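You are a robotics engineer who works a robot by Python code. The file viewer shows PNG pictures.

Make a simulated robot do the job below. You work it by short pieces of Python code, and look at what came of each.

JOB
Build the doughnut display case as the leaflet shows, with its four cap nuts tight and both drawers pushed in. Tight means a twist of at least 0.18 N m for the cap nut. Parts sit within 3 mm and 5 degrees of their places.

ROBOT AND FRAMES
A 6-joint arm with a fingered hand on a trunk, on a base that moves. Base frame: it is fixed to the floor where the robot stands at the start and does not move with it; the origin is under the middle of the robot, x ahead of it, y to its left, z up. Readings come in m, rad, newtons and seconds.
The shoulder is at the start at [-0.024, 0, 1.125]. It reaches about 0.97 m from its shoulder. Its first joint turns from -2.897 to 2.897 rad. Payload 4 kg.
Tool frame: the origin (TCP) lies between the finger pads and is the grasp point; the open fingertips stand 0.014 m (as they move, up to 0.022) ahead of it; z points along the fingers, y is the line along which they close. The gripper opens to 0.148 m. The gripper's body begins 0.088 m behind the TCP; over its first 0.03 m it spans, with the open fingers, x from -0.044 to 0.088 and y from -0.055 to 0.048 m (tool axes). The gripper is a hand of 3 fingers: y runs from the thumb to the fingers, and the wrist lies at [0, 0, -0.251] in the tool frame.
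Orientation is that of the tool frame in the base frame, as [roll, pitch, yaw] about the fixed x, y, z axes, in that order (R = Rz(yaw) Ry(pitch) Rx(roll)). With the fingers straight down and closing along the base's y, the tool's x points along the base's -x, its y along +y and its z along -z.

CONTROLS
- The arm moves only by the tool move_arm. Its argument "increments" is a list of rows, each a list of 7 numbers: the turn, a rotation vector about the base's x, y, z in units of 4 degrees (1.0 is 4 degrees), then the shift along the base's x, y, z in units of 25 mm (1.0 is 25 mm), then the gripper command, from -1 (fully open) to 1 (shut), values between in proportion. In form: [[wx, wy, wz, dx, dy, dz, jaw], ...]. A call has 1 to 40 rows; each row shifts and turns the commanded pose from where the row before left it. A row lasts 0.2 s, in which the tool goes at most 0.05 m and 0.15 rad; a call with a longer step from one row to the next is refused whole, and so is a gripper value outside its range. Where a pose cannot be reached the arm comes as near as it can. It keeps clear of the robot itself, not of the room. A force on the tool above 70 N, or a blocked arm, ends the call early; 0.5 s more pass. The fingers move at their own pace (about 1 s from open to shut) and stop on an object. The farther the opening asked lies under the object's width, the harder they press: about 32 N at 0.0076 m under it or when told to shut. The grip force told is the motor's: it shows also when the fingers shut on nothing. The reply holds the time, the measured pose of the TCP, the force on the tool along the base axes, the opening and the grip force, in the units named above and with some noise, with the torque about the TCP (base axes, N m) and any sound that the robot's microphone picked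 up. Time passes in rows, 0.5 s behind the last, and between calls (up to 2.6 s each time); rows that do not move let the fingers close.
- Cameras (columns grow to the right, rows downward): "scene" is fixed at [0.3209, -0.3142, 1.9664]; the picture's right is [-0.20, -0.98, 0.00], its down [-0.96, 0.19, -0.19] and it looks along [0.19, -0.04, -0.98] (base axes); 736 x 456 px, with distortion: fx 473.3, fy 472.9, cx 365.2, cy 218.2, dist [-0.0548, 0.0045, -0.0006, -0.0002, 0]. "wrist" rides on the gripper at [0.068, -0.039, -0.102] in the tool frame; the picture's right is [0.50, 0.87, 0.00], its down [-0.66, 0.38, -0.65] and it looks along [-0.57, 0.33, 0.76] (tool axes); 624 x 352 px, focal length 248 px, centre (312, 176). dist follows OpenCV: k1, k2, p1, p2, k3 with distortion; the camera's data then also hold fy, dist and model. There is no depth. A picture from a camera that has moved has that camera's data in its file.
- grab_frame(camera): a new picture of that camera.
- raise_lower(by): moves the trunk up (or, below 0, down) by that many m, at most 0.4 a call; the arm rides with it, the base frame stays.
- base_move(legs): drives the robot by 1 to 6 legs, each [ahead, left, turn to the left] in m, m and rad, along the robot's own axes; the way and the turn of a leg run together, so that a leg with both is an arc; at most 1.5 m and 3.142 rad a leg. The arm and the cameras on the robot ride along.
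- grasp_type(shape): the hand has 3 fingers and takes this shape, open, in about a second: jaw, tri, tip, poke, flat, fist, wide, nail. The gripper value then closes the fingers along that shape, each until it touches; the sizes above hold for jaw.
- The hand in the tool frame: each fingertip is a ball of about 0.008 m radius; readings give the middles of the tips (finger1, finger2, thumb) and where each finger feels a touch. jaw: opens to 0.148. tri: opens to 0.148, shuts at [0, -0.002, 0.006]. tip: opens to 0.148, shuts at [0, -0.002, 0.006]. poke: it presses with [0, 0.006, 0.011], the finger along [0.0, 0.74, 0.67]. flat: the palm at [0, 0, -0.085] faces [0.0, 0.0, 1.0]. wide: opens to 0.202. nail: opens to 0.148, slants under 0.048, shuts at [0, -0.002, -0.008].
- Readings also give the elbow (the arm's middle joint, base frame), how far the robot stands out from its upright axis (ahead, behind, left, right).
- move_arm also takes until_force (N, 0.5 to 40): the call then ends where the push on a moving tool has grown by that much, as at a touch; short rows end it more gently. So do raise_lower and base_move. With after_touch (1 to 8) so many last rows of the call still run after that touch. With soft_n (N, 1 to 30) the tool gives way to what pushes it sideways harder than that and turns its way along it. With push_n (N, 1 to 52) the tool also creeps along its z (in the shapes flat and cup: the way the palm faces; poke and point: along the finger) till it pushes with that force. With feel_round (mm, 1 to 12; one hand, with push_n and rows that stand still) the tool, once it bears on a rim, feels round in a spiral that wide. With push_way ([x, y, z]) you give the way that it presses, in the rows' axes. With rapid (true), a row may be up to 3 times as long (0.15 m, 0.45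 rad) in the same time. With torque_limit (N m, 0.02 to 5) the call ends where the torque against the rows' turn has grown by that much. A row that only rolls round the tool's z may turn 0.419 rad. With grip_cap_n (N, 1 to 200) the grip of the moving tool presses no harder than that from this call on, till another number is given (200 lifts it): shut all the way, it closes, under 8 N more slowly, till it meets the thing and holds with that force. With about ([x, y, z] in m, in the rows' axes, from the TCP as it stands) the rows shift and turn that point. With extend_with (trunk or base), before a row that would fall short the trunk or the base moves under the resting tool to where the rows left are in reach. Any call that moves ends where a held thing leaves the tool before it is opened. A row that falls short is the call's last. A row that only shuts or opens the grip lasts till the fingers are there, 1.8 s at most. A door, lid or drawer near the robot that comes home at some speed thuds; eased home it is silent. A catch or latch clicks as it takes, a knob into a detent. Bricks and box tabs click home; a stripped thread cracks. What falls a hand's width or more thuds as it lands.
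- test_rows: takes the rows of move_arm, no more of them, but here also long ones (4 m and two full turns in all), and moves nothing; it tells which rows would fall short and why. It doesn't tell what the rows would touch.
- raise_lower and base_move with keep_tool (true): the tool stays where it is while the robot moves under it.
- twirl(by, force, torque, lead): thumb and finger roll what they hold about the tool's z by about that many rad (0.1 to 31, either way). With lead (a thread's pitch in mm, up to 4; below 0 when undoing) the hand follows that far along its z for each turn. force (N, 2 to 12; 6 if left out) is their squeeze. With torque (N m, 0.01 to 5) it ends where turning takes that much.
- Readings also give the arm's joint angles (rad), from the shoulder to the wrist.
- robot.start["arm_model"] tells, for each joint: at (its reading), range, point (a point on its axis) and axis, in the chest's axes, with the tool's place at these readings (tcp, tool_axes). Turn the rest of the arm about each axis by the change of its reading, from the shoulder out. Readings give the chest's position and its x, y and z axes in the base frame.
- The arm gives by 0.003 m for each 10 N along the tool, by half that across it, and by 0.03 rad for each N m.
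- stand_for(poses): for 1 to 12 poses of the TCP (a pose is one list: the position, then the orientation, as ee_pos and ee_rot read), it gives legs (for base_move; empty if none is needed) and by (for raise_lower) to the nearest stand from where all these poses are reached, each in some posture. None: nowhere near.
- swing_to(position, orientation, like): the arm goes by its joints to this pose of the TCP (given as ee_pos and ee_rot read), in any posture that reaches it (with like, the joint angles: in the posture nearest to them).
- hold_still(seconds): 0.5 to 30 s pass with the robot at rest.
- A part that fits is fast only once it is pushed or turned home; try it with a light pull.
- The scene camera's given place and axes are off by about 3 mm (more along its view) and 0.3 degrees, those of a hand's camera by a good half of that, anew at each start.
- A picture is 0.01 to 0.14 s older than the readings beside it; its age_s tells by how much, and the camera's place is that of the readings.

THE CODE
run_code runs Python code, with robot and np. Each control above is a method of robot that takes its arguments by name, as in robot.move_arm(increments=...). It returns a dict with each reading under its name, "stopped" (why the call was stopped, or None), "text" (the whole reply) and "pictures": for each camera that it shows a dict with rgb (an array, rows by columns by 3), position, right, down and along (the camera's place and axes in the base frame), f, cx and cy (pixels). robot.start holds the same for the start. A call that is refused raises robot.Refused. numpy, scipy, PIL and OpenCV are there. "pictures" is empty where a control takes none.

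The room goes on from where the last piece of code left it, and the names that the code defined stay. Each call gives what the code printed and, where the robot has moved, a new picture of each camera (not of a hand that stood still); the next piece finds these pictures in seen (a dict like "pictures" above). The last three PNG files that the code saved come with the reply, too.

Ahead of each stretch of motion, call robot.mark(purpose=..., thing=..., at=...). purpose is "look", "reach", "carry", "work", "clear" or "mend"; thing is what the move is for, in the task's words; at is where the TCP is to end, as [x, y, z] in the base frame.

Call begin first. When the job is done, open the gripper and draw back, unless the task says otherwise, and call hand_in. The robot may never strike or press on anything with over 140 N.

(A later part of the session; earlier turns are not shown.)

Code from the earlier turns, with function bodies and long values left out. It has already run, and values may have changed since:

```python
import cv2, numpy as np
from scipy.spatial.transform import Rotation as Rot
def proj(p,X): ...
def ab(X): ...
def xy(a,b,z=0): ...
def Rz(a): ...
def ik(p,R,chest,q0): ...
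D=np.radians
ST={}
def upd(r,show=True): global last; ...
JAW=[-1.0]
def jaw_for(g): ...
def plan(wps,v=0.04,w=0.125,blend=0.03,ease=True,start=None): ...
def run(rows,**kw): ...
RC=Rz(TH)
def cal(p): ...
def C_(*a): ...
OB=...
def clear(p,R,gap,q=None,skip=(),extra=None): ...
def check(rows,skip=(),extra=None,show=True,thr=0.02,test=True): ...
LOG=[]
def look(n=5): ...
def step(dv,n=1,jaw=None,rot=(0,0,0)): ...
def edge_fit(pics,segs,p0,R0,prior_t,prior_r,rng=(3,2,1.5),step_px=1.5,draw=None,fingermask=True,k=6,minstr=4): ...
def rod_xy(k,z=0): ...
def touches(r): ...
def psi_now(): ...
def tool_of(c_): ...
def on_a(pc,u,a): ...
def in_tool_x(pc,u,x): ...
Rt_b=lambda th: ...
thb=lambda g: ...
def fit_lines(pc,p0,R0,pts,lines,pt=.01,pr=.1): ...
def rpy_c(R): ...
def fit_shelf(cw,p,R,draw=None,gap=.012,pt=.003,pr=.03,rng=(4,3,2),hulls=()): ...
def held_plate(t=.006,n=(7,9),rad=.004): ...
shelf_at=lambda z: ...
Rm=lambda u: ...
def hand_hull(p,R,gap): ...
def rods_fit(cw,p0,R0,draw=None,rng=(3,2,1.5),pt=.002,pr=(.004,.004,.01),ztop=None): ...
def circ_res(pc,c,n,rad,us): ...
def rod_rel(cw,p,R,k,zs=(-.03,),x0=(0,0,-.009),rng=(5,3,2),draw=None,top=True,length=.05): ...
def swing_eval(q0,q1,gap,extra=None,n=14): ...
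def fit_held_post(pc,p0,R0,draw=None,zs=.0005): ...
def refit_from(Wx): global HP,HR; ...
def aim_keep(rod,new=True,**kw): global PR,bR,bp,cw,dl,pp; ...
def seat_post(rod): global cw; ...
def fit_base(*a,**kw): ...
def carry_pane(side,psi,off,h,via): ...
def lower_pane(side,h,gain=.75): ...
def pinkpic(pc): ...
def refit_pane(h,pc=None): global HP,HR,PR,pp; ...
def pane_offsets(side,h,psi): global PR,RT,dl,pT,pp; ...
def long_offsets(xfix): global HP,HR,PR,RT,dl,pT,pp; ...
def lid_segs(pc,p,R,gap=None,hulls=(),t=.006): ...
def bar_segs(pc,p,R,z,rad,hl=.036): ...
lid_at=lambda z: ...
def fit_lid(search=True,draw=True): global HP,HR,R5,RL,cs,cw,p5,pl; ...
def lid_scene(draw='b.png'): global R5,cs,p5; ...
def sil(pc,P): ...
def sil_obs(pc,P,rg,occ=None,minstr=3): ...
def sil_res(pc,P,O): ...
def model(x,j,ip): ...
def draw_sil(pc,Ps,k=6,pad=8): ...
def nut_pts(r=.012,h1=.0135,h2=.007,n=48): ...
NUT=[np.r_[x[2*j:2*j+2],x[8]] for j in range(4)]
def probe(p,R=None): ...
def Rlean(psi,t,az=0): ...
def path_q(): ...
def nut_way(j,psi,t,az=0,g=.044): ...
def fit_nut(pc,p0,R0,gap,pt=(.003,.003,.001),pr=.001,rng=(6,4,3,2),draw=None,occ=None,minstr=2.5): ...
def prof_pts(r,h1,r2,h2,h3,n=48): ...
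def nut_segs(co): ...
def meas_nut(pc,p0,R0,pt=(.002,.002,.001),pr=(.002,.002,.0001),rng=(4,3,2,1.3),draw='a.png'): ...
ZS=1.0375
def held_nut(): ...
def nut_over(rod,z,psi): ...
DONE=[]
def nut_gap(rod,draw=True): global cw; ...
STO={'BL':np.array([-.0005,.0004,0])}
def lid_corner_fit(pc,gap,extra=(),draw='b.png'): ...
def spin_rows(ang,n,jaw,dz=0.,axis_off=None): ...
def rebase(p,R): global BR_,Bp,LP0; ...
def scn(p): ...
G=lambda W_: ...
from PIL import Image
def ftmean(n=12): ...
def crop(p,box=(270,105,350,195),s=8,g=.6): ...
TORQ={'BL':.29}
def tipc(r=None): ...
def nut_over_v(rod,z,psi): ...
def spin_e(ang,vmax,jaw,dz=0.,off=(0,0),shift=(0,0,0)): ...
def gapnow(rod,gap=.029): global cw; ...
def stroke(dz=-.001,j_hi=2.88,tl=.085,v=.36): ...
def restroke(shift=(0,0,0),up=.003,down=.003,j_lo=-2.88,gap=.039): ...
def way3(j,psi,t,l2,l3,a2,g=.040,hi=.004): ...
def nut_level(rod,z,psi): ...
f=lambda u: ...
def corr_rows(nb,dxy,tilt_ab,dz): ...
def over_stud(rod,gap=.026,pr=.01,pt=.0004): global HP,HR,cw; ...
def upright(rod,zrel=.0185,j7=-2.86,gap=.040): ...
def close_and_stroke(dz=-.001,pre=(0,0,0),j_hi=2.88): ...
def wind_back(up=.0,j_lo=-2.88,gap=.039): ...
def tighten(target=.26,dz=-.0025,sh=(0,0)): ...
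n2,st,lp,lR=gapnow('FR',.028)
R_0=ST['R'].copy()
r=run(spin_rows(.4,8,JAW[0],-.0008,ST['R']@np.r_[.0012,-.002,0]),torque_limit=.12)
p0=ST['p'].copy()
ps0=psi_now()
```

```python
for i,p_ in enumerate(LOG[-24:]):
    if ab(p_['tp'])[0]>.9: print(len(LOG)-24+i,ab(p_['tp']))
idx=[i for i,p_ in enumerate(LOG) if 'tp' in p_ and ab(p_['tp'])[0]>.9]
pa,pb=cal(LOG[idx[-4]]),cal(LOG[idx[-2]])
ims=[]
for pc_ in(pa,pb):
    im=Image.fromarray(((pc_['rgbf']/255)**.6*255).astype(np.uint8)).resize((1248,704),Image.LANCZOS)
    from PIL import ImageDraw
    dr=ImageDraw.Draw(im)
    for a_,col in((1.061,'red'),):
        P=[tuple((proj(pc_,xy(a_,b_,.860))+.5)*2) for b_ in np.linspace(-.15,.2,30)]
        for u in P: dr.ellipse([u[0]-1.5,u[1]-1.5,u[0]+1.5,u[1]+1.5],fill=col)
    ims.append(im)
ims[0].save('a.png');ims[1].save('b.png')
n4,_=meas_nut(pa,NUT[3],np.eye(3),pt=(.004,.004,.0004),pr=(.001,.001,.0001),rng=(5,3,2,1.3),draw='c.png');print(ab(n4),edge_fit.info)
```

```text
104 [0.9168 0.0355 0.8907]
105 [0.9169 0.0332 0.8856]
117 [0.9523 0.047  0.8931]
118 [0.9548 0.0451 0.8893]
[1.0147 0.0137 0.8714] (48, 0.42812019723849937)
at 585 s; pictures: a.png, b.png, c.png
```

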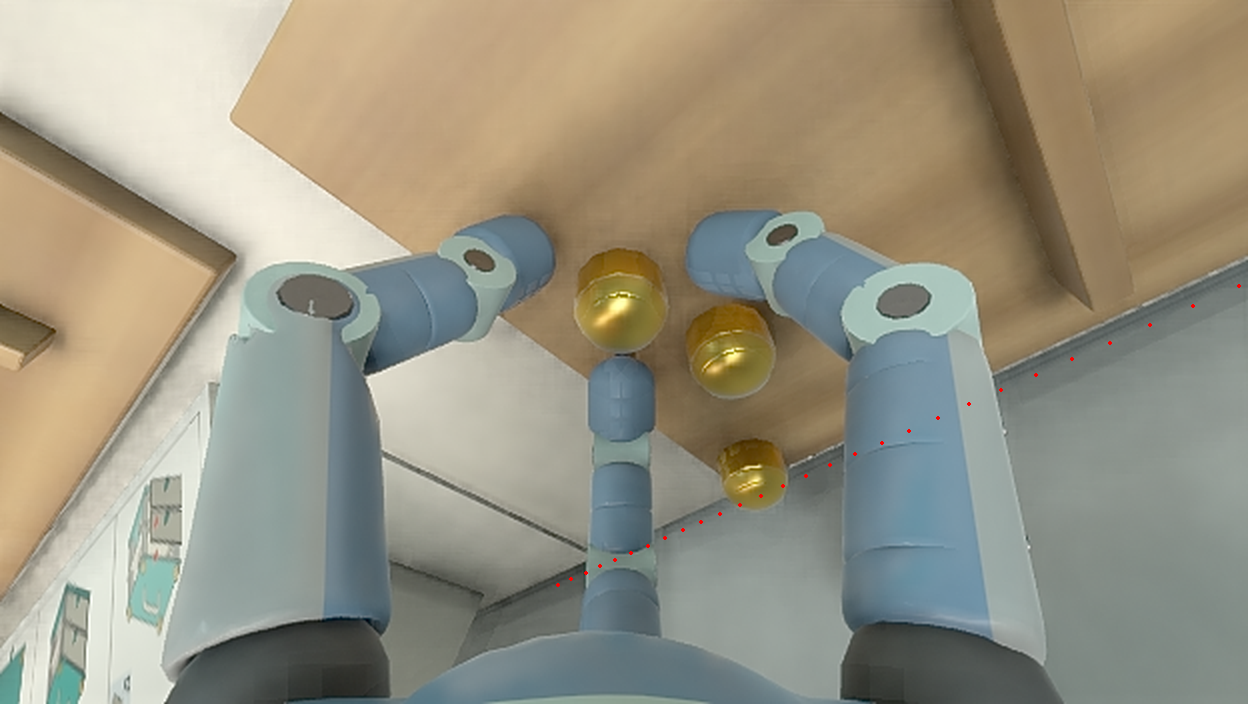

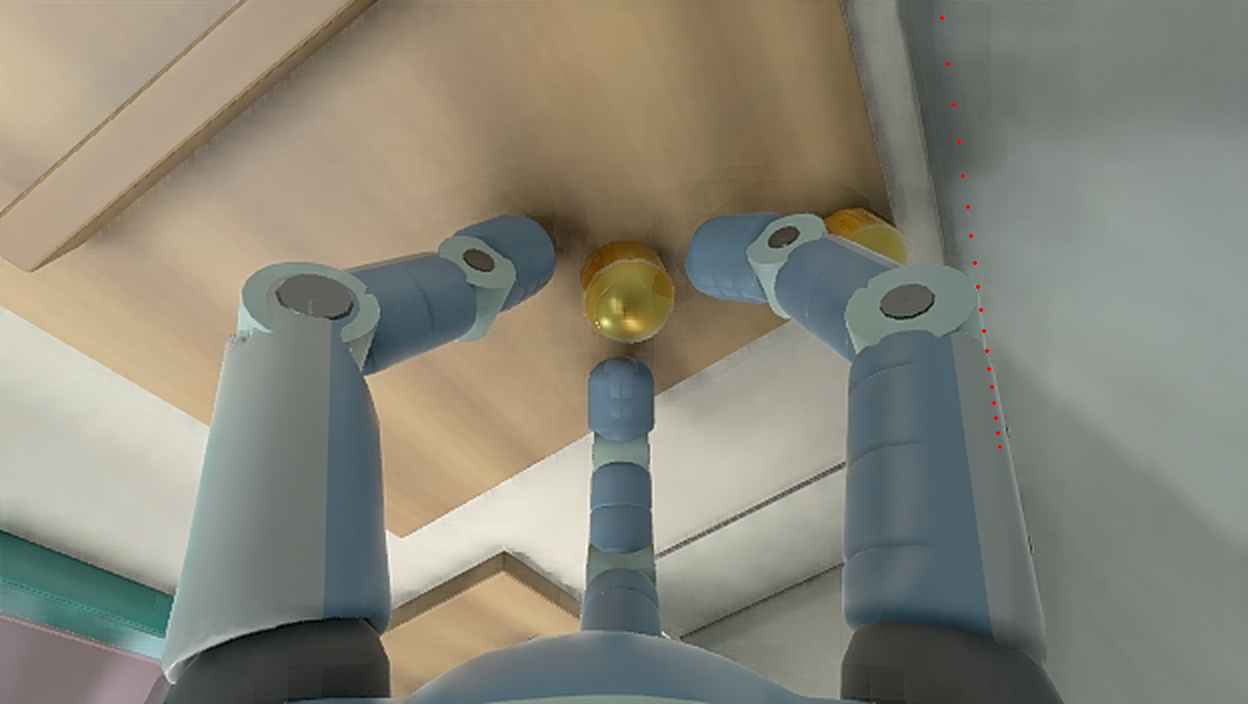

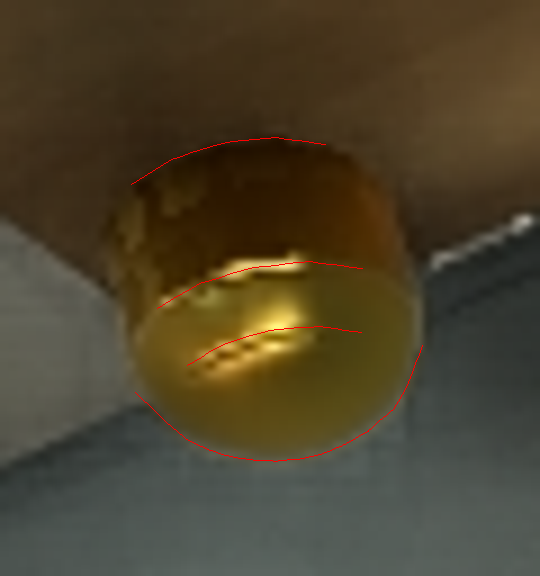

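```python
NUT[3]=xy(1.0143,.0141,.8718);OB['nut3']=C_(1.0143,.0141,.0128,.8713,.893)
J0=JAW[0];JAW[0]=jaw_for(.044)
def way4(t=27,psi=-30,g=.038,a1=.86,z1=1.055,a2=.945,z2=.965,l=30):
    pg,Rg=nut_way(3,psi,t)[-1];b=ab(pg)[1]
    return [(p0+xy(0,0,.022),Rlean(ps0,0)),(xy(.64,-.012,1.10),Rlean(ps0+6,8)),(xy(.76,.005,1.10),Rlean(psi-4,24)),(xy(a1,b,z1),Rlean(psi,l+3),jaw_for(g)),(xy(a2,b,z2),Rlean(psi,l+1)),(pg+xy(-.010,0,.028),Rlean(psi,t+1)),(pg+xy(-.002,0,.012),Rg),(pg+[0,0,.005],Rg)],pg,Rg
for kw in(dict(),dict(a1=.85,z1=1.06,l=32),dict(a1=.85,z1=1.05,a2=.93,l=31)):
    wps,pg,Rg=way4(**kw);rows=plan(wps,v=.038,w=.125,blend=.025);print(kw)
    check(rows,skip=('capFR','rodFR','setFR','counter'),thr=.025,test=False);Q=path_q()
JAW[0]=J0
```

```text
{}
rows 17 ik 0.0 q [-0.    1.05  0.    0.83 -0.01  0.66 -1.02] step 0.2 | every row | near: {'awning': (-14, 'wrist', 10), 'wall': (7, 'f2', 16), 'tray2': (4, 'f1', 16), 'nut3': (4, 'f2', 16), 'lid': (9, 'f2', 0), 'handle': (19, 'f1', 3), 'wallR': (17, 'f2', 0)}
min j6 0.37 min j4 0.83 j5 -0.04 0.01 j7 -1.02 -0.76
{'a1': 0.85, 'z1': 1.06, 'l': 32}
rows 17 ik 0.0 q [-0.    1.05  0.    0.83 -0.01  0.66 -1.02] step 0.22 | every row | near: {'awning': (-4, 'wrist', 10), 'wall': (7, 'f2', 16), 'tray2': (4, 'f1', 16), 'nut3': (4, 'f2', 16), 'lid': (9, 'f2', 0), 'handle': (19, 'f1', 3), 'wallR': (17, 'f2', 0)}
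min j6 0.31 min j4 0.83 j5 -0.05 0.01 j7 -1.02 -0.76
{'a1': 0.85, 'z1': 1.05, 'a2': 0.93, 'l': 31}
rows 17 ik 0.0 q [-0.    1.05  0.    0.83 -0.01  0.66 -1.02] step 0.22 | every row | near: {'awning': (0, 'wrist', 10), 'wall': (7, 'f2', 16), 'tray2': (4, 'f1', 16), 'nut3': (4, 'f2', 16), 'lid': (9, 'f2', 0), 'handle': (19, 'f1', 3), 'wallR': (17, 'f2', 0), 'capBR': (23, 'cam', 10)}
min j6 0.32 min j4 0.83 j5 -0.05 0.01 j7 -1.02 -0.76
at 585 s; pictures: none, as the robot has not moved
```

```python
JAW[0]=jaw_for(.044)
def minclear(rows,skip,extra=None,keys=None):
    q=ST['q'].copy();m={};pp,RR=ST['p'],ST['R'];j6=9
    for (p,R),row in zip(plan.poses,rows):
        q,e=ik(p,R,ST['ch'],q);j6=min(j6,q[5])
        for u in(.5,1):
            Ru=Rot.from_rotvec(Rot.from_matrix(R@RR.T).as_rotvec()*u).as_matrix()@RR;pu=pp+(p-pp)*u
            if not(.68<ab(pu)[0]<.985): continue
            for k,(d,nm) in clear(pu,Ru,(1-row[6])/2*.148,q,[k for k in OB if k not in keys],extra).items(): m[k]=min(m.get(k,9),d)
        pp,RR=p,R
    return m,j6
def way4(t=27,psi=-30,g=.038,a1=.84,z1=1.04,a2=.90,z2=.975,l=33,b1=.03):
    pg,Rg=nut_way(3,psi,t)[-1];b=ab(pg)[1]
    return [(p0+xy(0,0,.022),Rlean(ps0,0)),(xy(.64,-.012,1.10),Rlean(ps0+6,8)),(xy(.76,.01,1.092),Rlean(psi-4,26)),(xy(a1,b1,z1),Rlean(psi,l),jaw_for(g)),(xy(a2,(b+b1)/2,z2),Rlean(psi,l)),(pg+xy(-.014,0,.028),Rlean(psi,t+2)),(pg+xy(-.002,0,.012),Rg),(pg+[0,0,.005],Rg)],pg,Rg
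res=[]
for a1,z1 in((.83,1.045),(.84,1.035),(.85,1.03)):
  for a2,z2 in((.89,.98),(.91,.965)):
    for l in(32,34):
        kw=dict(a1=a1,z1=z1,a2=a2,z2=z2,l=l);wps,pg,Rg=way4(**kw);rows=plan(wps,v=.034,w=.125,blend=.025)
        m,j6=minclear(rows,(),None,('awning','lid','handle','capBR','wallB'));print(kw,{k:round(v*1e3) for k,v in m.items()},round(j6,2))
JAW[0]=J0
```

```text
{'a1': 0.83, 'z1': 1.045, 'a2': 0.89, 'z2': 0.98, 'l': 32} {'awning': 11, 'lid': 14, 'handle': 31, 'wallB': 29, 'capBR': 19} 0.3
{'a1': 0.83, 'z1': 1.045, 'a2': 0.89, 'z2': 0.98, 'l': 34} {'awning': 15, 'lid': 10, 'handle': 31, 'wallB': 25, 'capBR': 16} 0.24
{'a1': 0.83, 'z1': 1.045, 'a2': 0.91, 'z2': 0.965, 'l': 32} {'awning': 10, 'lid': 17, 'handle': 31, 'wallB': 31, 'capBR': 21} 0.31
{'a1': 0.83, 'z1': 1.045, 'a2': 0.91, 'z2': 0.965, 'l': 34} {'awning': 17, 'lid': 12, 'handle': 31, 'wallB': 27, 'capBR': 18} 0.25
{'a1': 0.84, 'z1': 1.035, 'a2': 0.89, 'z2': 0.98, 'l': 32} {'awning': 11, 'lid': 14, 'handle': 31, 'wallB': 29, 'capBR': 20} 0.3
{'a1': 0.84, 'z1': 1.035, 'a2': 0.89, 'z2': 0.98, 'l': 34} {'awning': 15, 'lid': 10, 'handle': 31, 'wallB': 25, 'capBR': 17} 0.24
{'a1': 0.84, 'z1': 1.035, 'a2': 0.91, 'z2': 0.965, 'l': 32} {'awning': 10, 'lid': 17, 'handle': 31, 'wallB': 31, 'capBR': 21} 0.31
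{'a1': 0.84, 'z1': 1.035, 'a2': 0.91, 'z2': 0.965, 'l': 34} {'awning': 17, 'lid': 12, 'handle': 31, 'wallB': 27, 'capBR': 18} 0.25
{'a1': 0.85, 'z1': 1.03, 'a2': 0.89, 'z2': 0.98, 'l': 32} {'awning': 8, 'lid': 15, 'handle': 31, 'wallB': 31, 'capBR': 22} 0.31
{'a1': 0.85, 'z1': 1.03, 'a2': 0.89, 'z2': 0.98, 'l': 34} {'awning': 15, 'lid': 12, 'handle': 31, 'wallB': 27, 'capBR': 19} 0.25
{'a1': 0.85, 'z1': 1.03, 'a2': 0.91, 'z2': 0.965, 'l': 32} {'awning': 7, 'lid': 18, 'handle': 31, 'wallB': 33, 'capBR': 23} 0.31
{'a1': 0.85, 'z1': 1.03, 'a2': 0.91, 'z2': 0.965, 'l': 34} {'awning': 16, 'lid': 14, 'handle': 31, 'wallB': 29, 'capBR': 20} 0.25
at 585 s; pictures: none, as the robot has not moved
```

```python
robot.mark(purpose='clear',thing='cap nut',at=[float(v) for v in p0+[0,0,.02]])
r=run(step([0,0,.002],1,jaw_for(.044)))
wps,pg,Rg=way4(a1=.836,z1=1.039,a2=.91,z2=.965,l=33);wps[-1]=(pg+xy(-.002,0,.006),Rg);wps[-2]=(pg+xy(-.004,0,.013),Rg)
rows=plan(wps,v=.03,w=.11,blend=.025)
robot.mark(purpose='reach',thing='cap nut',at=[float(v) for v in pg])
if check(rows,skip=('capFR','rodFR'),thr=.016):
    r=run(rows);tipc()
    cw=cal(look(8));tp,tR=tool_of(cw)
    n2,Rn=meas_nut(cw,NUT[3],np.eye(3),pt=(.003,.003,.0005),pr=(.001,.001,.0001),rng=(6,4,3,2,1.3));print(edge_fit.info,'nut',ab(n2),'tp',ab(tp),'nut-tp',((n2-tp)@RC*1e3).round(1),'planned',((NUT[3]-pg)@RC*1e3).round(1))
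```

```text
t 585.5 stop None | ab [ 0.5641 -0.0084  1.0426] F [-0.9, 0.0, 0.3] T [0.03, -0.01, -0.01] gap 0.0395 grip 0.0
rows 20 ik 0.0 q [-0.    1.04  0.    0.84 -0.02  0.65 -1.02] step 0.18 | every row is in reach | near: {'awning': (15, 'wrist', 12), 'wall': (9, 'f2', 19), 'tray2': (5, 'f1', 19), 'nut3': (4, 'f2', 19), 'lid': (8, 'f2', 0)}
t 590.0 stop None | ab [1.0077 0.0156 0.8963] F [0.2, -0.1, -0.4] T [-0.01, 0.01, -0.04] gap 0.037 grip 0.1
tips centre [0.8 0.1] radius 26.5 z [5.2 6.  5.8] touch None
cam in tool [ 0.0681 -0.0382 -0.1018] [-0.17 -0.04 -0.04]
(79, 0.3957672010262827) nut [1.0156 0.0149 0.8713] tp [1.0089 0.0164 0.897 ] nut-tp [  6.7  -1.5 -25.7] planned [  5.    0.  -18.6]
at 590 s; pictures: scene, wrist, a.png
```

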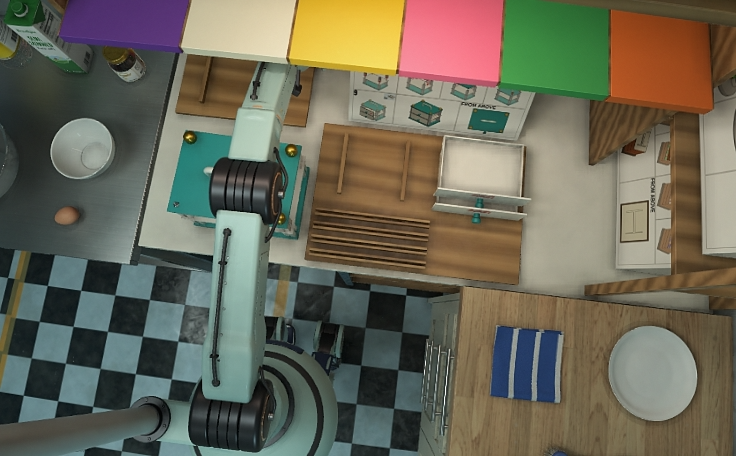

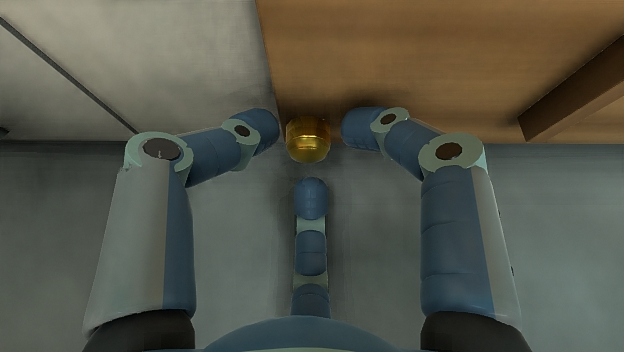

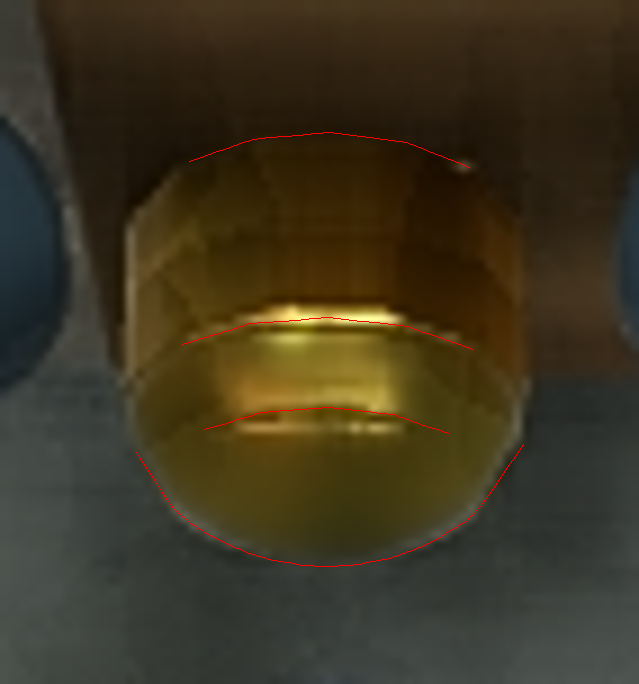

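```python
want=(NUT[3]-pg)+tR@np.array([.0014,-.0014,0])+[0,0,.0008];dv=(n2-tp)-want;print((dv@RC*1e3).round(1))
r=run(step(dv*.7,2,jaw_for(.036))+step(dv*.3,2,jaw_for(.033)),until_force=3.5);tipc()
r=run(step([0,0,0],1,jaw_for(.008))+step([0,0,0],2,jaw_for(.008)),grip_cap_n=10);tipc()
cw=cal(look(8));tp,tR=tool_of(cw)
n2,Rn=meas_nut(cw,np.r_[n2[:2],.8715],np.eye(3),pt=(.003,.003,.001),pr=(.05,.05,.0001));HP=tR.T@(n2-tp);HR=tR.T@Rn;print(edge_fit.info,'nut',ab(n2),'axis',np.degrees(Rn[:,2]@RC)[:2].round(1),'in tool',(HP*1e3).round(1))
```

```text
[ 3.4 -1.  -7. ]
t 591.4 stop None | ab [1.0108 0.0132 0.8908] F [0.3, -1.3, 2.5] T [0.03, -0.03, -0.02] gap 0.0325 grip 0.1
tips centre [-2.  -1.9] radius 23.7 z [5.4 6.5 5.8] touch [[0.0189, 0.0057, 0.0139], None, None]
t 592.5 stop None | ab [1.0107 0.0131 0.8903] F [-0.2, -2.7, 1.9] T [-0.09, 0.01, 0.03] gap 0.0235 grip 9.7
tips centre [-0.9 -1.8] radius 17.7 z [3.9 4.  5.1] touch [[0.0101, 0.0054, 0.0046], [-0.011, 0.0047, 0.006], [0.0023, -0.0162, 0.0093]]
cam in tool [ 0.0694 -0.038  -0.1022] [-0.17  0.15 -0.03]
(86, 0.22046441468419586) nut [1.0125 0.0138 0.8715] axis [ 1.7 -0.2] in tool [ 5.8 -4.7 18. ]
at 593 s; pictures: scene, wrist, a.png
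```

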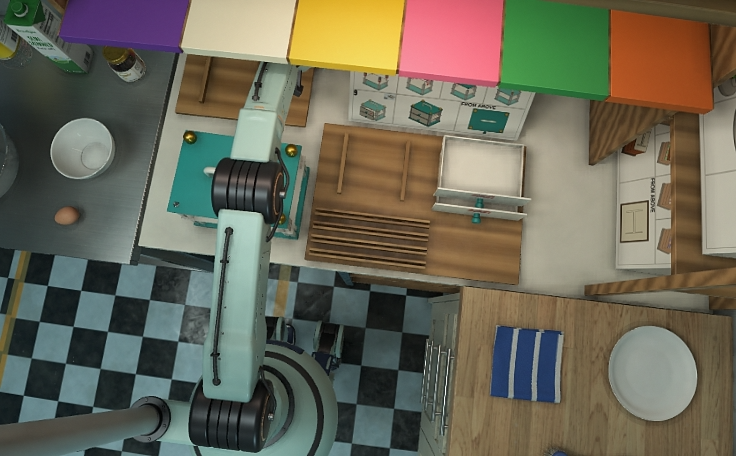

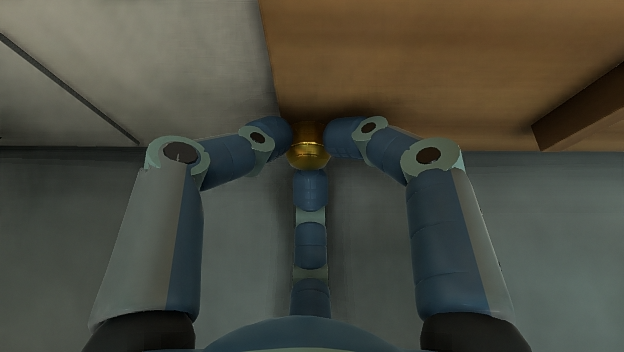

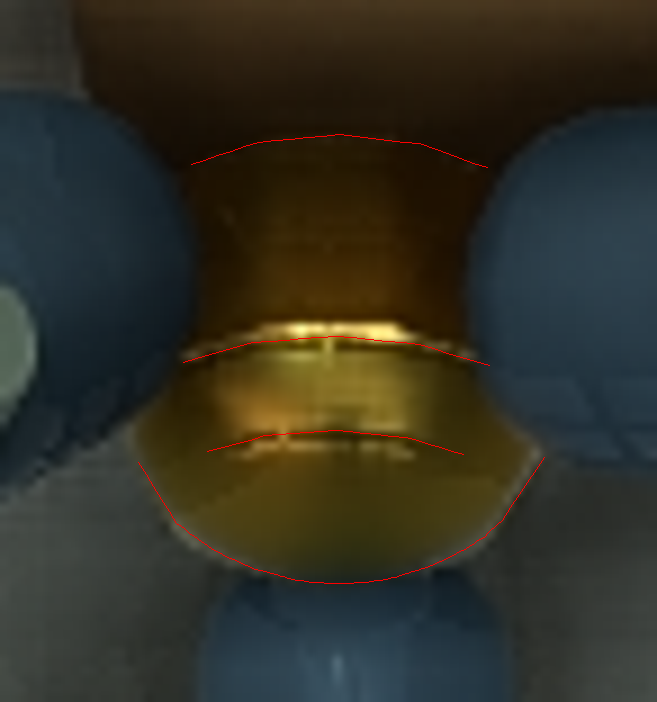

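```python
OB.pop('nut3',None)
robot.mark(purpose='carry',thing='cap nut',at=[float(v) for v in np.r_[rod_xy('FL')[:2],1.05]])
r=run(step(xy(-.0005,0,.003),1)+step(xy(-.003,0,.008),2));tipc()
cw=cal(look(8));tp,tR=tool_of(cw)
n2,Rn=meas_nut(cw,tp+tR@HP,tR@HR,pt=(.001,.001,.001),pr=(.1,.1,.0001),rng=(5,4,3,2,1.3));print(edge_fit.info,'nut',ab(n2),'axis',np.degrees(Rn[:,2]@RC)[:2].round(1),'in tool',(tR.T@(n2-tp)*1e3).round(1))
```

```text
t 593.5 stop None | ab [1.0077 0.0146 0.9004] F [-0.3, -0.6, -1.3] T [0.05, 0.01, -0.01] gap 0.0246 grip 6.7
tips centre [-0.9 -1. ] radius 18.0 z [4.3 5.9 5.2] touch [[0.01, 0.0051, 0.0049], [-0.0107, 0.0052, 0.0065], [0.0019, -0.0133, 0.0061]]
cam in tool [ 0.0697 -0.0394 -0.1027] [-0.21 -0.13  0.02]
(85, 0.2474913865576558) nut [1.0082 0.0139 0.8818] axis [4.  0.1] in tool [ 6.  -4.7 17.8]
at 594 s; pictures: scene, wrist, a.png
```

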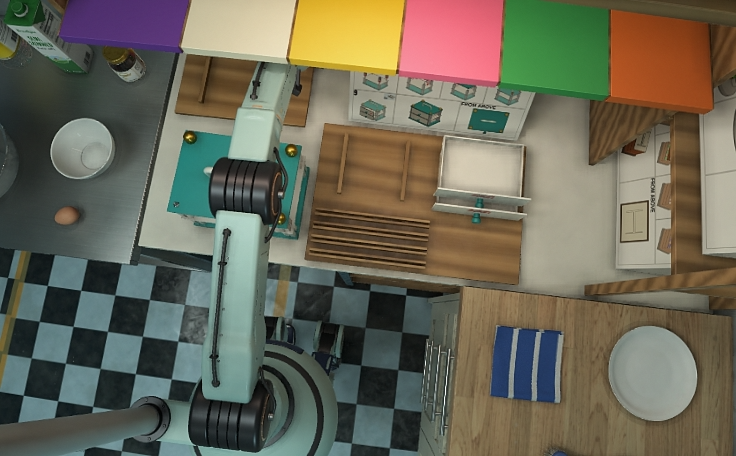

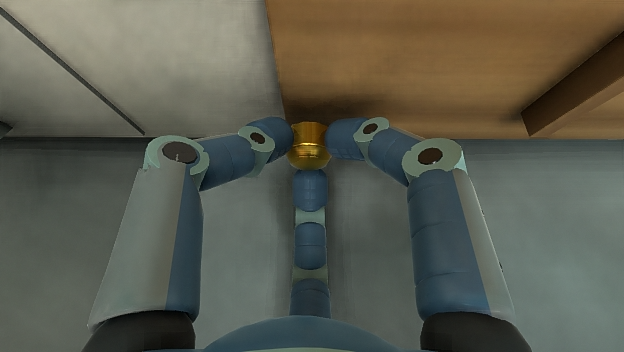

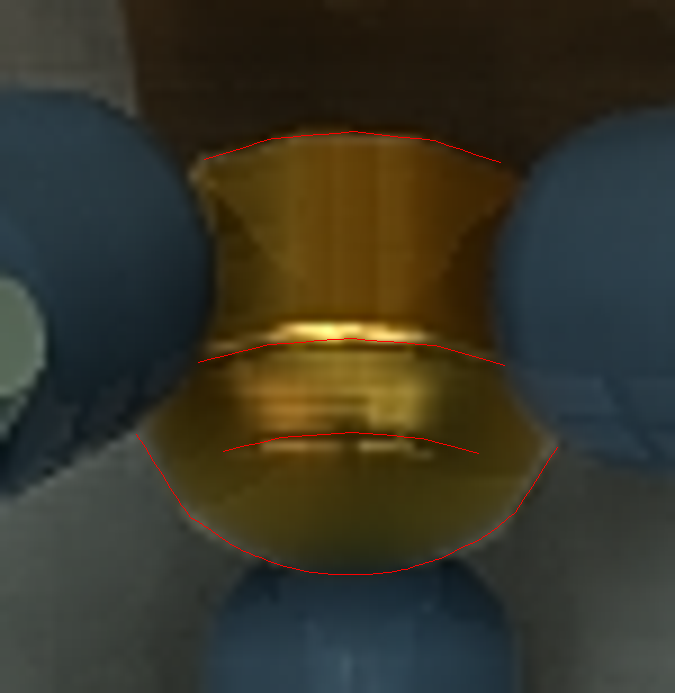

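```python
HP=tR.T@(n2-tp);HR=tR.T@Rot.from_rotvec(np.cross([0,0,1.],xy(D(3.),0,0))).as_matrix()
STO['FL']=np.array([-.0005,-.0003,0])
p0=ST['p'].copy();psE=65
pe,Re=nut_level('FL',ZS+.008,psE)
wps=[(p0+xy(-.011,0,.017),Rlean(-30,29)),(xy(.91,.022,.965),Rlean(-30,33)),(xy(.836,.03,1.039),Rlean(-30,33)),(xy(.76,.06,1.10),Rlean(-26,28)),(xy(.69,.13,1.135),Rlean(-5,24,10)),(xy(.60,.195,1.125),Rlean(35,27,55)),(pe+xy(.002,0,.016),Rz(D(-4))@Re),(pe,Re)]
rows=plan(wps,v=.03,w=.12,blend=.025);check(rows,skip=('rodFL','counter'),extra=held_nut(),thr=.028,test=True);Q=path_q();print(Re[:,2]@RC,Rlean(35,27,55)[:,2]@RC)
```

```text
rows 27 ik 0.0 q [-0.2   0.03  0.    2.16  0.68  0.87 -2.95] step 0.2 | every row is in reach | near: {'awning': (15, 'wrist', 7), 'wall': (19, 'f2', 0), 'setFL': (21, 'held', 26), 'tray2': (13, 'held', 0), 'lid': (13, 'cam', 6), 'handle': (13, 'th', 26), 'wallL': (24, 'held', 26), 'capBR': (20, 'cam', 6)}
min j6 0.28 min j4 0.95 j5 -0.16 0.68 j7 -2.95 -0.86
[-0.0409  0.5039 -0.8628] [ 0.2604  0.3719 -0.891 ]
at 594 s; pictures: scene, wrist
```

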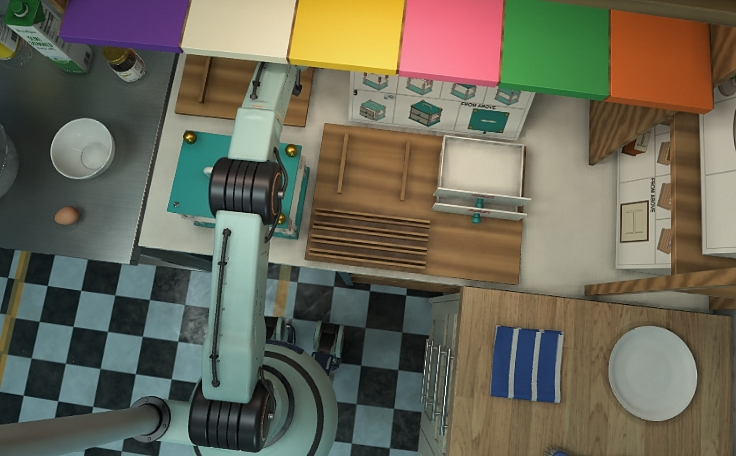

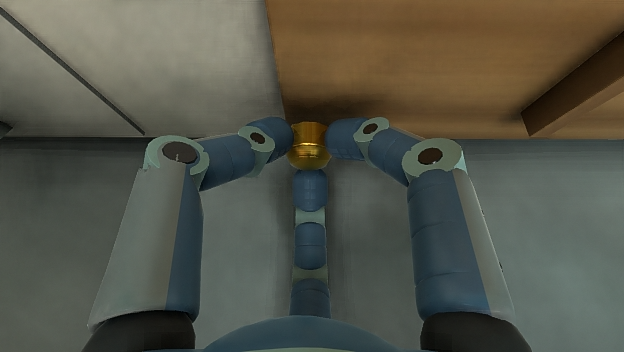

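```python
for psE in(45,30,15):
    pe,Re=nut_level('FL',ZS+.008,psE);azE=psE+30
    wps=[(p0+xy(-.011,0,.017),Rlean(-30,29)),(xy(.91,.022,.965),Rlean(-30,33)),(xy(.836,.03,1.039),Rlean(-30,33)),(xy(.76,.06,1.10),Rlean(-28,28)),(xy(.68,.135,1.13),Rlean(-30+azE*.3,26,azE*.25)),(xy(.595,.2,1.12),Rlean(-30+azE*.75,28,azE*.75)),(pe+xy(.002,0,.016),Rz(D(-3))@Re),(pe,Re)]
    rows=plan(wps,v=.03,w=.12,blend=.025);check(rows,skip=('rodFL','counter'),extra=held_nut(),thr=.028,test=False);Q=path_q()
    print(psE,{k:(round(v[0]*1e3),v[1]) for k,v in clear(pe-[0,0,.016],Re,.042,check.q,skip=('rodFL',)).items() if v[0]<.03})
```

```text
rows 24 ik 0.0 q [-0.25 -0.06  0.    2.28  0.74  0.65 -2.67] step 0.23 | every row | near: {'awning': (14, 'wrist', 6), 'wall': (19, 'f2', 0), 'setFL': (21, 'held', 23), 'tray2': (13, 'held', 0), 'lid': (14, 'cam', 6), 'handle': (25, 'th', 23), 'wallL': (24, 'held', 23), 'capBR': (19, 'cam', 6)}
min j6 0.28 min j4 0.95 j5 -0.16 0.74 j7 -2.67 -0.83
45 {'setFL': (10, 'th'), 'lid': (1, 'th'), 'handle': (18, 'th'), 'wallL': (14, 'th')}
rows 23 ik 0.0 q [-0.32 -0.13  0.    2.36  0.71  0.47 -2.36] step 0.29 | every row | near: {'awning': (15, 'wrist', 7), 'wall': (19, 'f2', 0), 'setFL': (21, 'held', 22), 'tray2': (13, 'held', 0), 'lid': (13, 'cam', 6), 'wallL': (24, 'held', 22), 'capBR': (20, 'cam', 6)}
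min j6 0.28 min j4 0.95 j5 -0.16 0.71 j7 -2.36 -0.84
30 {'setFL': (10, 'th'), 'lid': (1, 'th'), 'wallL': (18, 'th')}
rows 22 ik 0.0 q [-0.42 -0.16  0.    2.41  0.43  0.3  -1.79] step 0.22 | every row | near: {'awning': (15, 'wrist', 6), 'wall': (19, 'f2', 0), 'setFL': (21, 'held', 21), 'tray2': (13, 'held', 0), 'lid': (14, 'cam', 6), 'wallL': (24, 'held', 21), 'capBR': (19, 'cam', 6)}
min j6 0.28 min j4 0.95 j5 -0.16 0.43 j7 -1.79 -0.83
15 {'setFL': (12, 'th'), 'lid': (1, 'th'), 'wallL': (20, 'th')}
at 594 s; pictures: none, as the robot has not moved
```

```python
psE=42
pe,Re=nut_level('FL',ZS+.008,psE);azE=psE+30
wps=[(p0+xy(-.011,0,.017),Rlean(-30,29)),(xy(.91,.022,.965),Rlean(-30,33)),(xy(.836,.03,1.039),Rlean(-30,33)),(xy(.76,.06,1.10),Rlean(-28,28)),(xy(.68,.135,1.13),Rlean(-30+azE*.3,26,azE*.25)),(xy(.595,.2,1.12),Rlean(-30+azE*.75,28,azE*.75)),(pe+xy(.002,0,.016),Rz(D(-3))@Re),(pe,Re)]
rows=plan(wps,v=.03,w=.11,blend=.025)
if check(rows,skip=('rodFL','counter'),extra=held_nut(),thr=.016):
    r=run(rows);tipc();print(ST['q']);d,lp,lR=over_stud('FL',pr=.1,pt=.0007)
```

```text
rows 25 ik 0.0 q [-0.26 -0.08  0.    2.3   0.74  0.61 -2.62] step 0.22 | every row is in reach | near: {'awning': (15, 'wrist', 7), 'tray2': (13, 'held', 0), 'lid': (13, 'cam', 6)}
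t 599.0 stop None | ab [0.5636 0.2054 1.0653] F [-0.4, -0.2, -0.7] T [0.01, -0.01, -0.01] gap 0.023 grip 7.5
tips centre [ 0.5 -1.3] radius 17.1 z [5.2 5.1 4.9] touch [[0.0099, 0.006, 0.0058], [-0.0095, 0.0058, 0.0068], [0.0017, -0.0139, 0.0075]]
[-0.26  -0.079  0.     2.299  0.737  0.618 -2.608]
cam in tool [ 0.0682 -0.0374 -0.1022] [-0.08  0.12 -0.01]
nut (80, 0.33496418395344707) [0.5638 0.2094 1.0456] axis [2.3 5. ] in tool [ 6.6 -4.9 19.4]
lid [0.6353 0.1005 1.0265] [-0.01 -0.01 -1.15] (155, 0.19172905948708988) | stud foot - nut (ab mm) [  1.2   0.2 -19.1]
at 599 s; pictures: scene, wrist, a.png, b.png
```

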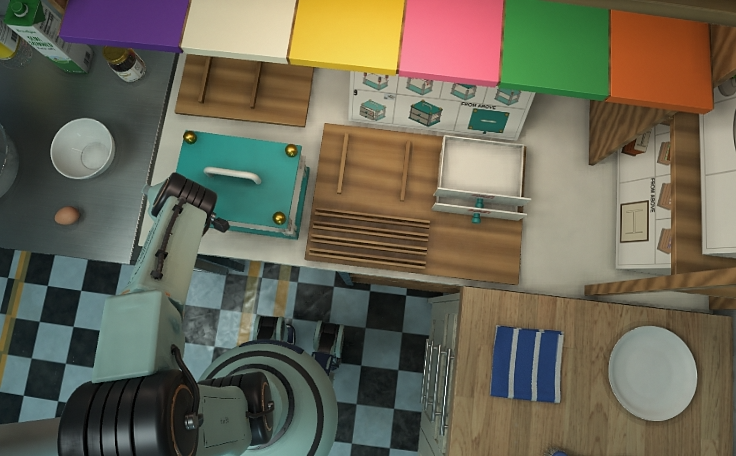

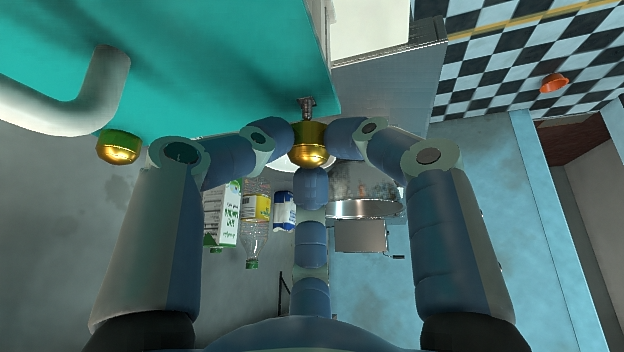

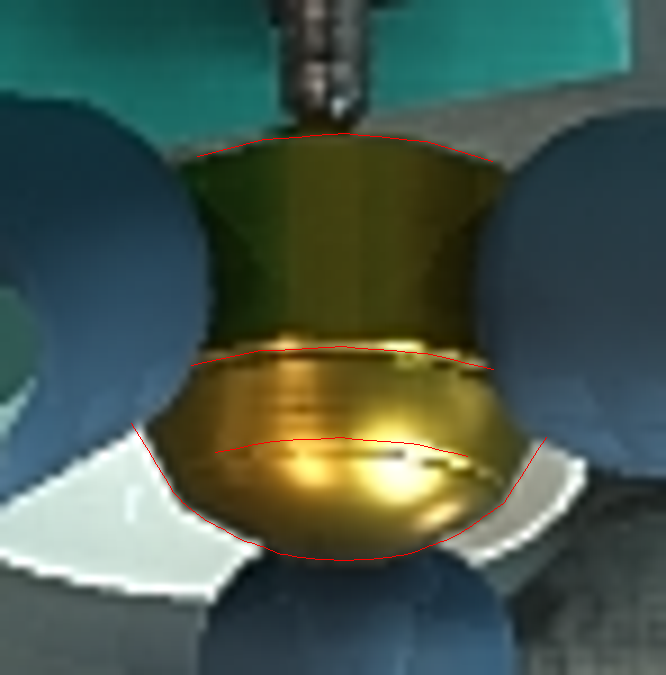

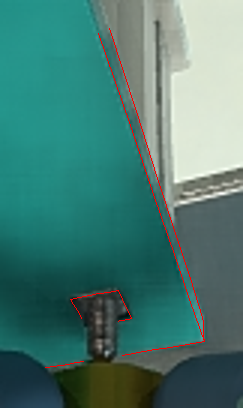

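```python
tp,tR=tool_of(cw);n2,Rn=over_stud.n
T=np.array(last['fingertips']);print(T)
bias=np.array([.0017,-.001,0])
def tipdist(T,hp,ax):
    v=T+bias-hp;h=v@ax;return (np.linalg.norm(v-np.outer(h,ax),axis=1)*1e3).round(1),(h*1e3).round(1)
print('now',tipdist(T,tR.T@(n2-tp),tR.T@Rn[:,2]))
ray_=(n2-cw['position']);ray_/=np.linalg.norm(ray_);print('ray',ray_@RC)
for s in(-.002,-.001,.001,.002): print(s,tipdist(T,tR.T@(n2+ray_*s-tp),tR.T@Rn[:,2]))
for pt in(.0007,.003):
    n3,R3=meas_nut(cw,n2,Rn,pt=(pt,pt,pt),pr=(.1,.1,.0001),draw=None);print(pt,edge_fit.info,((n3-n2)@RC*1e3).round(1),np.degrees(R3[:,2]@RC)[:2].round(1))
# the stud itself against the lid model
im=crop(LOG[-1],(280,85,340,135),12);dr=ImageDraw.Draw(im)
for z in(0,.0113):
    P=[(proj(cw,over_stud.st+[.003*np.cos(t_),.003*np.sin(t_),z])-[280,85]+.5)*12 for t_ in np.linspace(0,2*np.pi,25)];dr.line([tuple(u) for u in P],fill='red')
im.save('c.png')
```

```text
[[ 0.0139  0.0093  0.0052]
 [-0.0142  0.0074  0.0051]
 [-0.0005 -0.0183  0.0049]]
now (array([18.5,  9.6, 18.4]), array([10.6, 24.6, 10.4]))
ray [ 0.2791  0.8272 -0.4876]
-0.002 (array([17.6, 11.4, 17.5]), array([ 9.8, 23.8,  9.6]))
-0.001 (array([18. , 10.5, 17.9]), array([10.2, 24.2, 10. ]))
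0.001 (array([19. ,  8.7, 19. ]), array([11. , 25. , 10.8]))
0.002 (array([19.5,  7.8, 19.5]), array([11.5, 25.4, 11.2]))
0.0007 (77, 0.2866353563342725) [ 0.2  0.4 -0.6] [2.4 6.3]
0.003 (75, 0.29165615203501183) [ 0.5  0.8 -0.8] [1.9 6.2]
at 599 s; pictures: c.png
```

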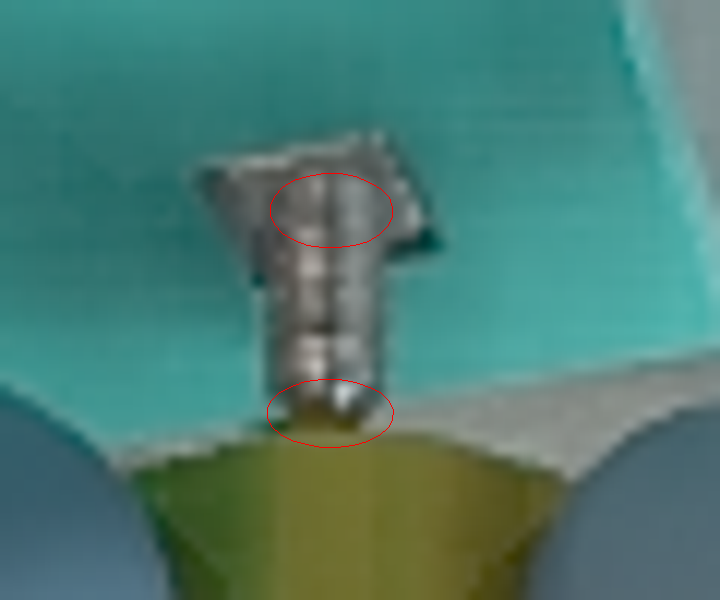

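```python
HP=tR.T@(n2-tp);HR=tR.T@Rn
z0=ST['p'][2]
c=corr_rows(n2,(.0013,.0003),(-1.7,-4.2),-.003)[0];half=[v/2 for v in c[:6]]+[c[6]]
rows=[half,half]+step([0,0,-.002],1)+step([0,0,-.0132],11)
r=run(rows,until_force=3.0);print('down',round((z0-ST['p'][2])*1e3,1));tipc()
d,lp,lR=over_stud('FL',pr=.1,pt=.0007)
```

```text
t 601.0 stop stopped in row 8: the force on the tool changed by as much as was asked; the commanded pose now lies on the row's line, as far along as the tool got | ab [0.5622 0.204  1.0576] F [-1.0, -0.3, 0.7] T [0.02, 0.0, -0.02] gap 0.0214 grip 5.5
down 7.7
tips centre [ 0.7 -0.7] radius 15.1 z [3.8 3.9 5.2] touch [[0.0122, 0.0045, 0.0113], [-0.0083, 0.0027, 0.0081], [0.0006, -0.0112, 0.008]]
cam in tool [ 0.0688 -0.0394 -0.1015] [-0.24  0.08  0.17]
nut (47, 0.4627298373350901) [0.5637 0.2085 1.0371] axis [-10.2   6.4] in tool [ 6.9 -4.2 19.5]
lid [0.6348 0.0983 1.026 ] [-0.01 -0.02 -1.24] (134, 0.11758047207207756) | stud foot - nut (ab mm) [  0.9  -1.  -11.2]
at 601 s; pictures: scene, wrist, a.png, b.png
```

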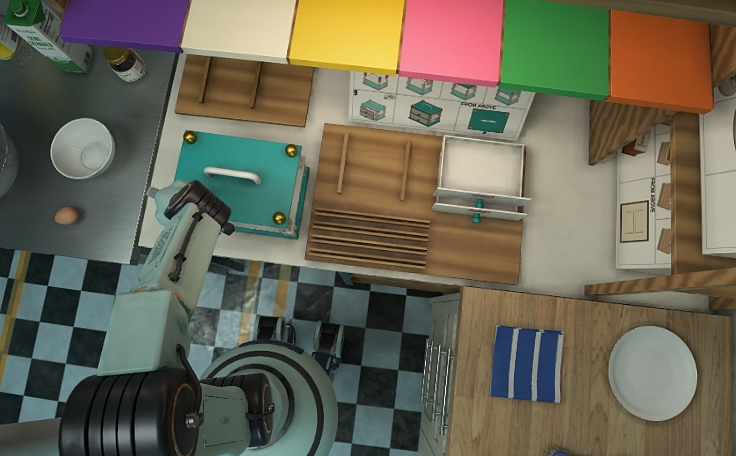

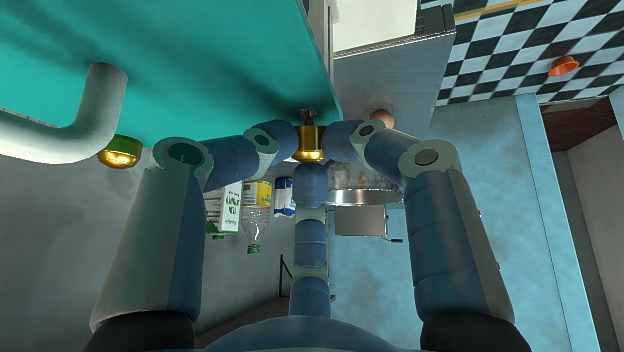

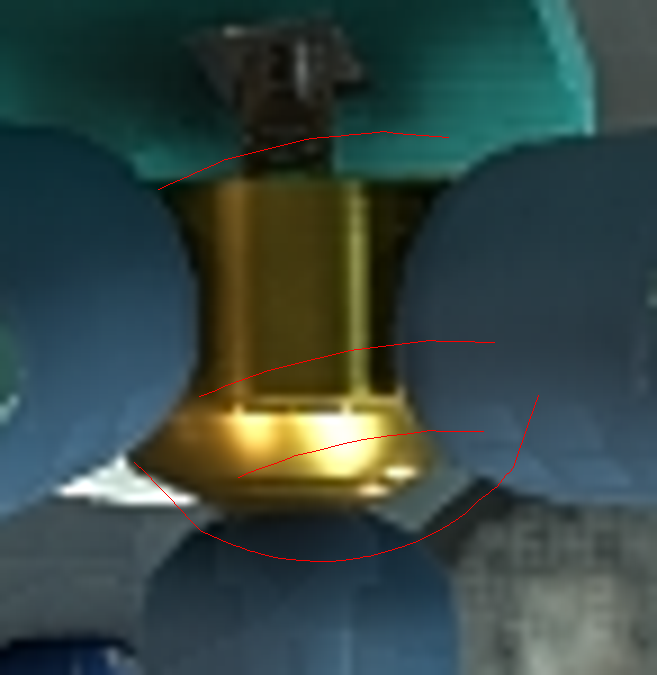

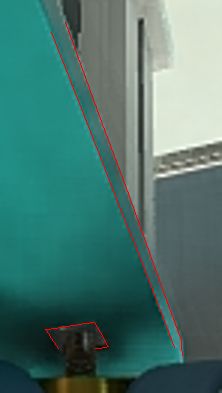

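```python
tp,tR=tool_of(cw);st=over_stud.st;top=st+[0,0,.0113]
ry=top-cw['position'];ry/=np.linalg.norm(ry);ax=np.array([0,0,1.])-ry*ry[2];ax/=np.linalg.norm(ax);print('ray',ry@RC,'axis guess',np.degrees(np.arcsin(ax@RC))[:2])
def Rax(ax): w=np.cross([0,0,1.],ax);return Rot.from_rotvec(w/np.linalg.norm(w)*np.arccos(ax[2])).as_matrix()
print(last['fingertips'],last['touch'])
def draw_full(pc,p,R,extra=(),box=(278,95,346,178),s=11):
    im=crop(pc,box,s,.55);dr=ImageDraw.Draw(im);f=lambda X:tuple((proj(pc,X)-box[:2]+.5)*s)
    for A,B in nut_segs(R.T@(pc['position']-p)): dr.line([f(p+R@A),f(p+R@B)],fill='red')
    for z in(0,.0113): dr.line([f(st+[.003*np.cos(t_),.003*np.sin(t_),z]) for t_ in np.linspace(0,2*np.pi,25)],fill='lime')
    return im
ims=[]
for s_ in(0,.003):
    n3,R3=meas_nut(cw,top-ax*.0012+ry*s_,Rax(ax),pt=(.002,.002,.002),pr=(.05,.05,.0001),rng=(4,3,2,1.3),draw=None)
    print(edge_fit.info,'base - stud top',((n3-top)@RC*1e3).round(1),'axis',np.degrees(np.arcsin(R3[:,2]@RC))[:2].round(1),'tips',tipdist(np.array(last['fingertips']),tR.T@(n3-tp),tR.T@R3[:,2]));ims.append(draw_full(cw,n3,R3))
im=Image.new('RGB',(ims[0].width*2,ims[0].height));im.paste(ims[0],(0,0));im.paste(ims[1],(ims[0].width,0));im.save('c.png')
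```

```text
ray [ 0.2982  0.8556 -0.4231] axis guess [ 8.005  23.5488]
[[0.0129, 0.0082, 0.0038], [-0.0127, 0.0061, 0.0039], [-0.0003, -0.0157, 0.0052]] [[0.0122, 0.0045, 0.0113], [-0.0083, 0.0027, 0.0081], [0.0006, -0.0112, 0.008]]
(70, 0.14753901524455737) base - stud top [-2.9 -3.7  0. ] axis [ 6.4 21.3] tips (array([16.1,  2.9, 16.2]), array([ 9.6, 27.2,  8.4]))
(73, 0.21404027084114619) base - stud top [-0.8 -2.2 -2.2] axis [ 8.  26.9] tips (array([19.7,  3.1, 17.1]), array([ 9.6, 28.4,  8.5]))
at 601 s; pictures: c.png
```

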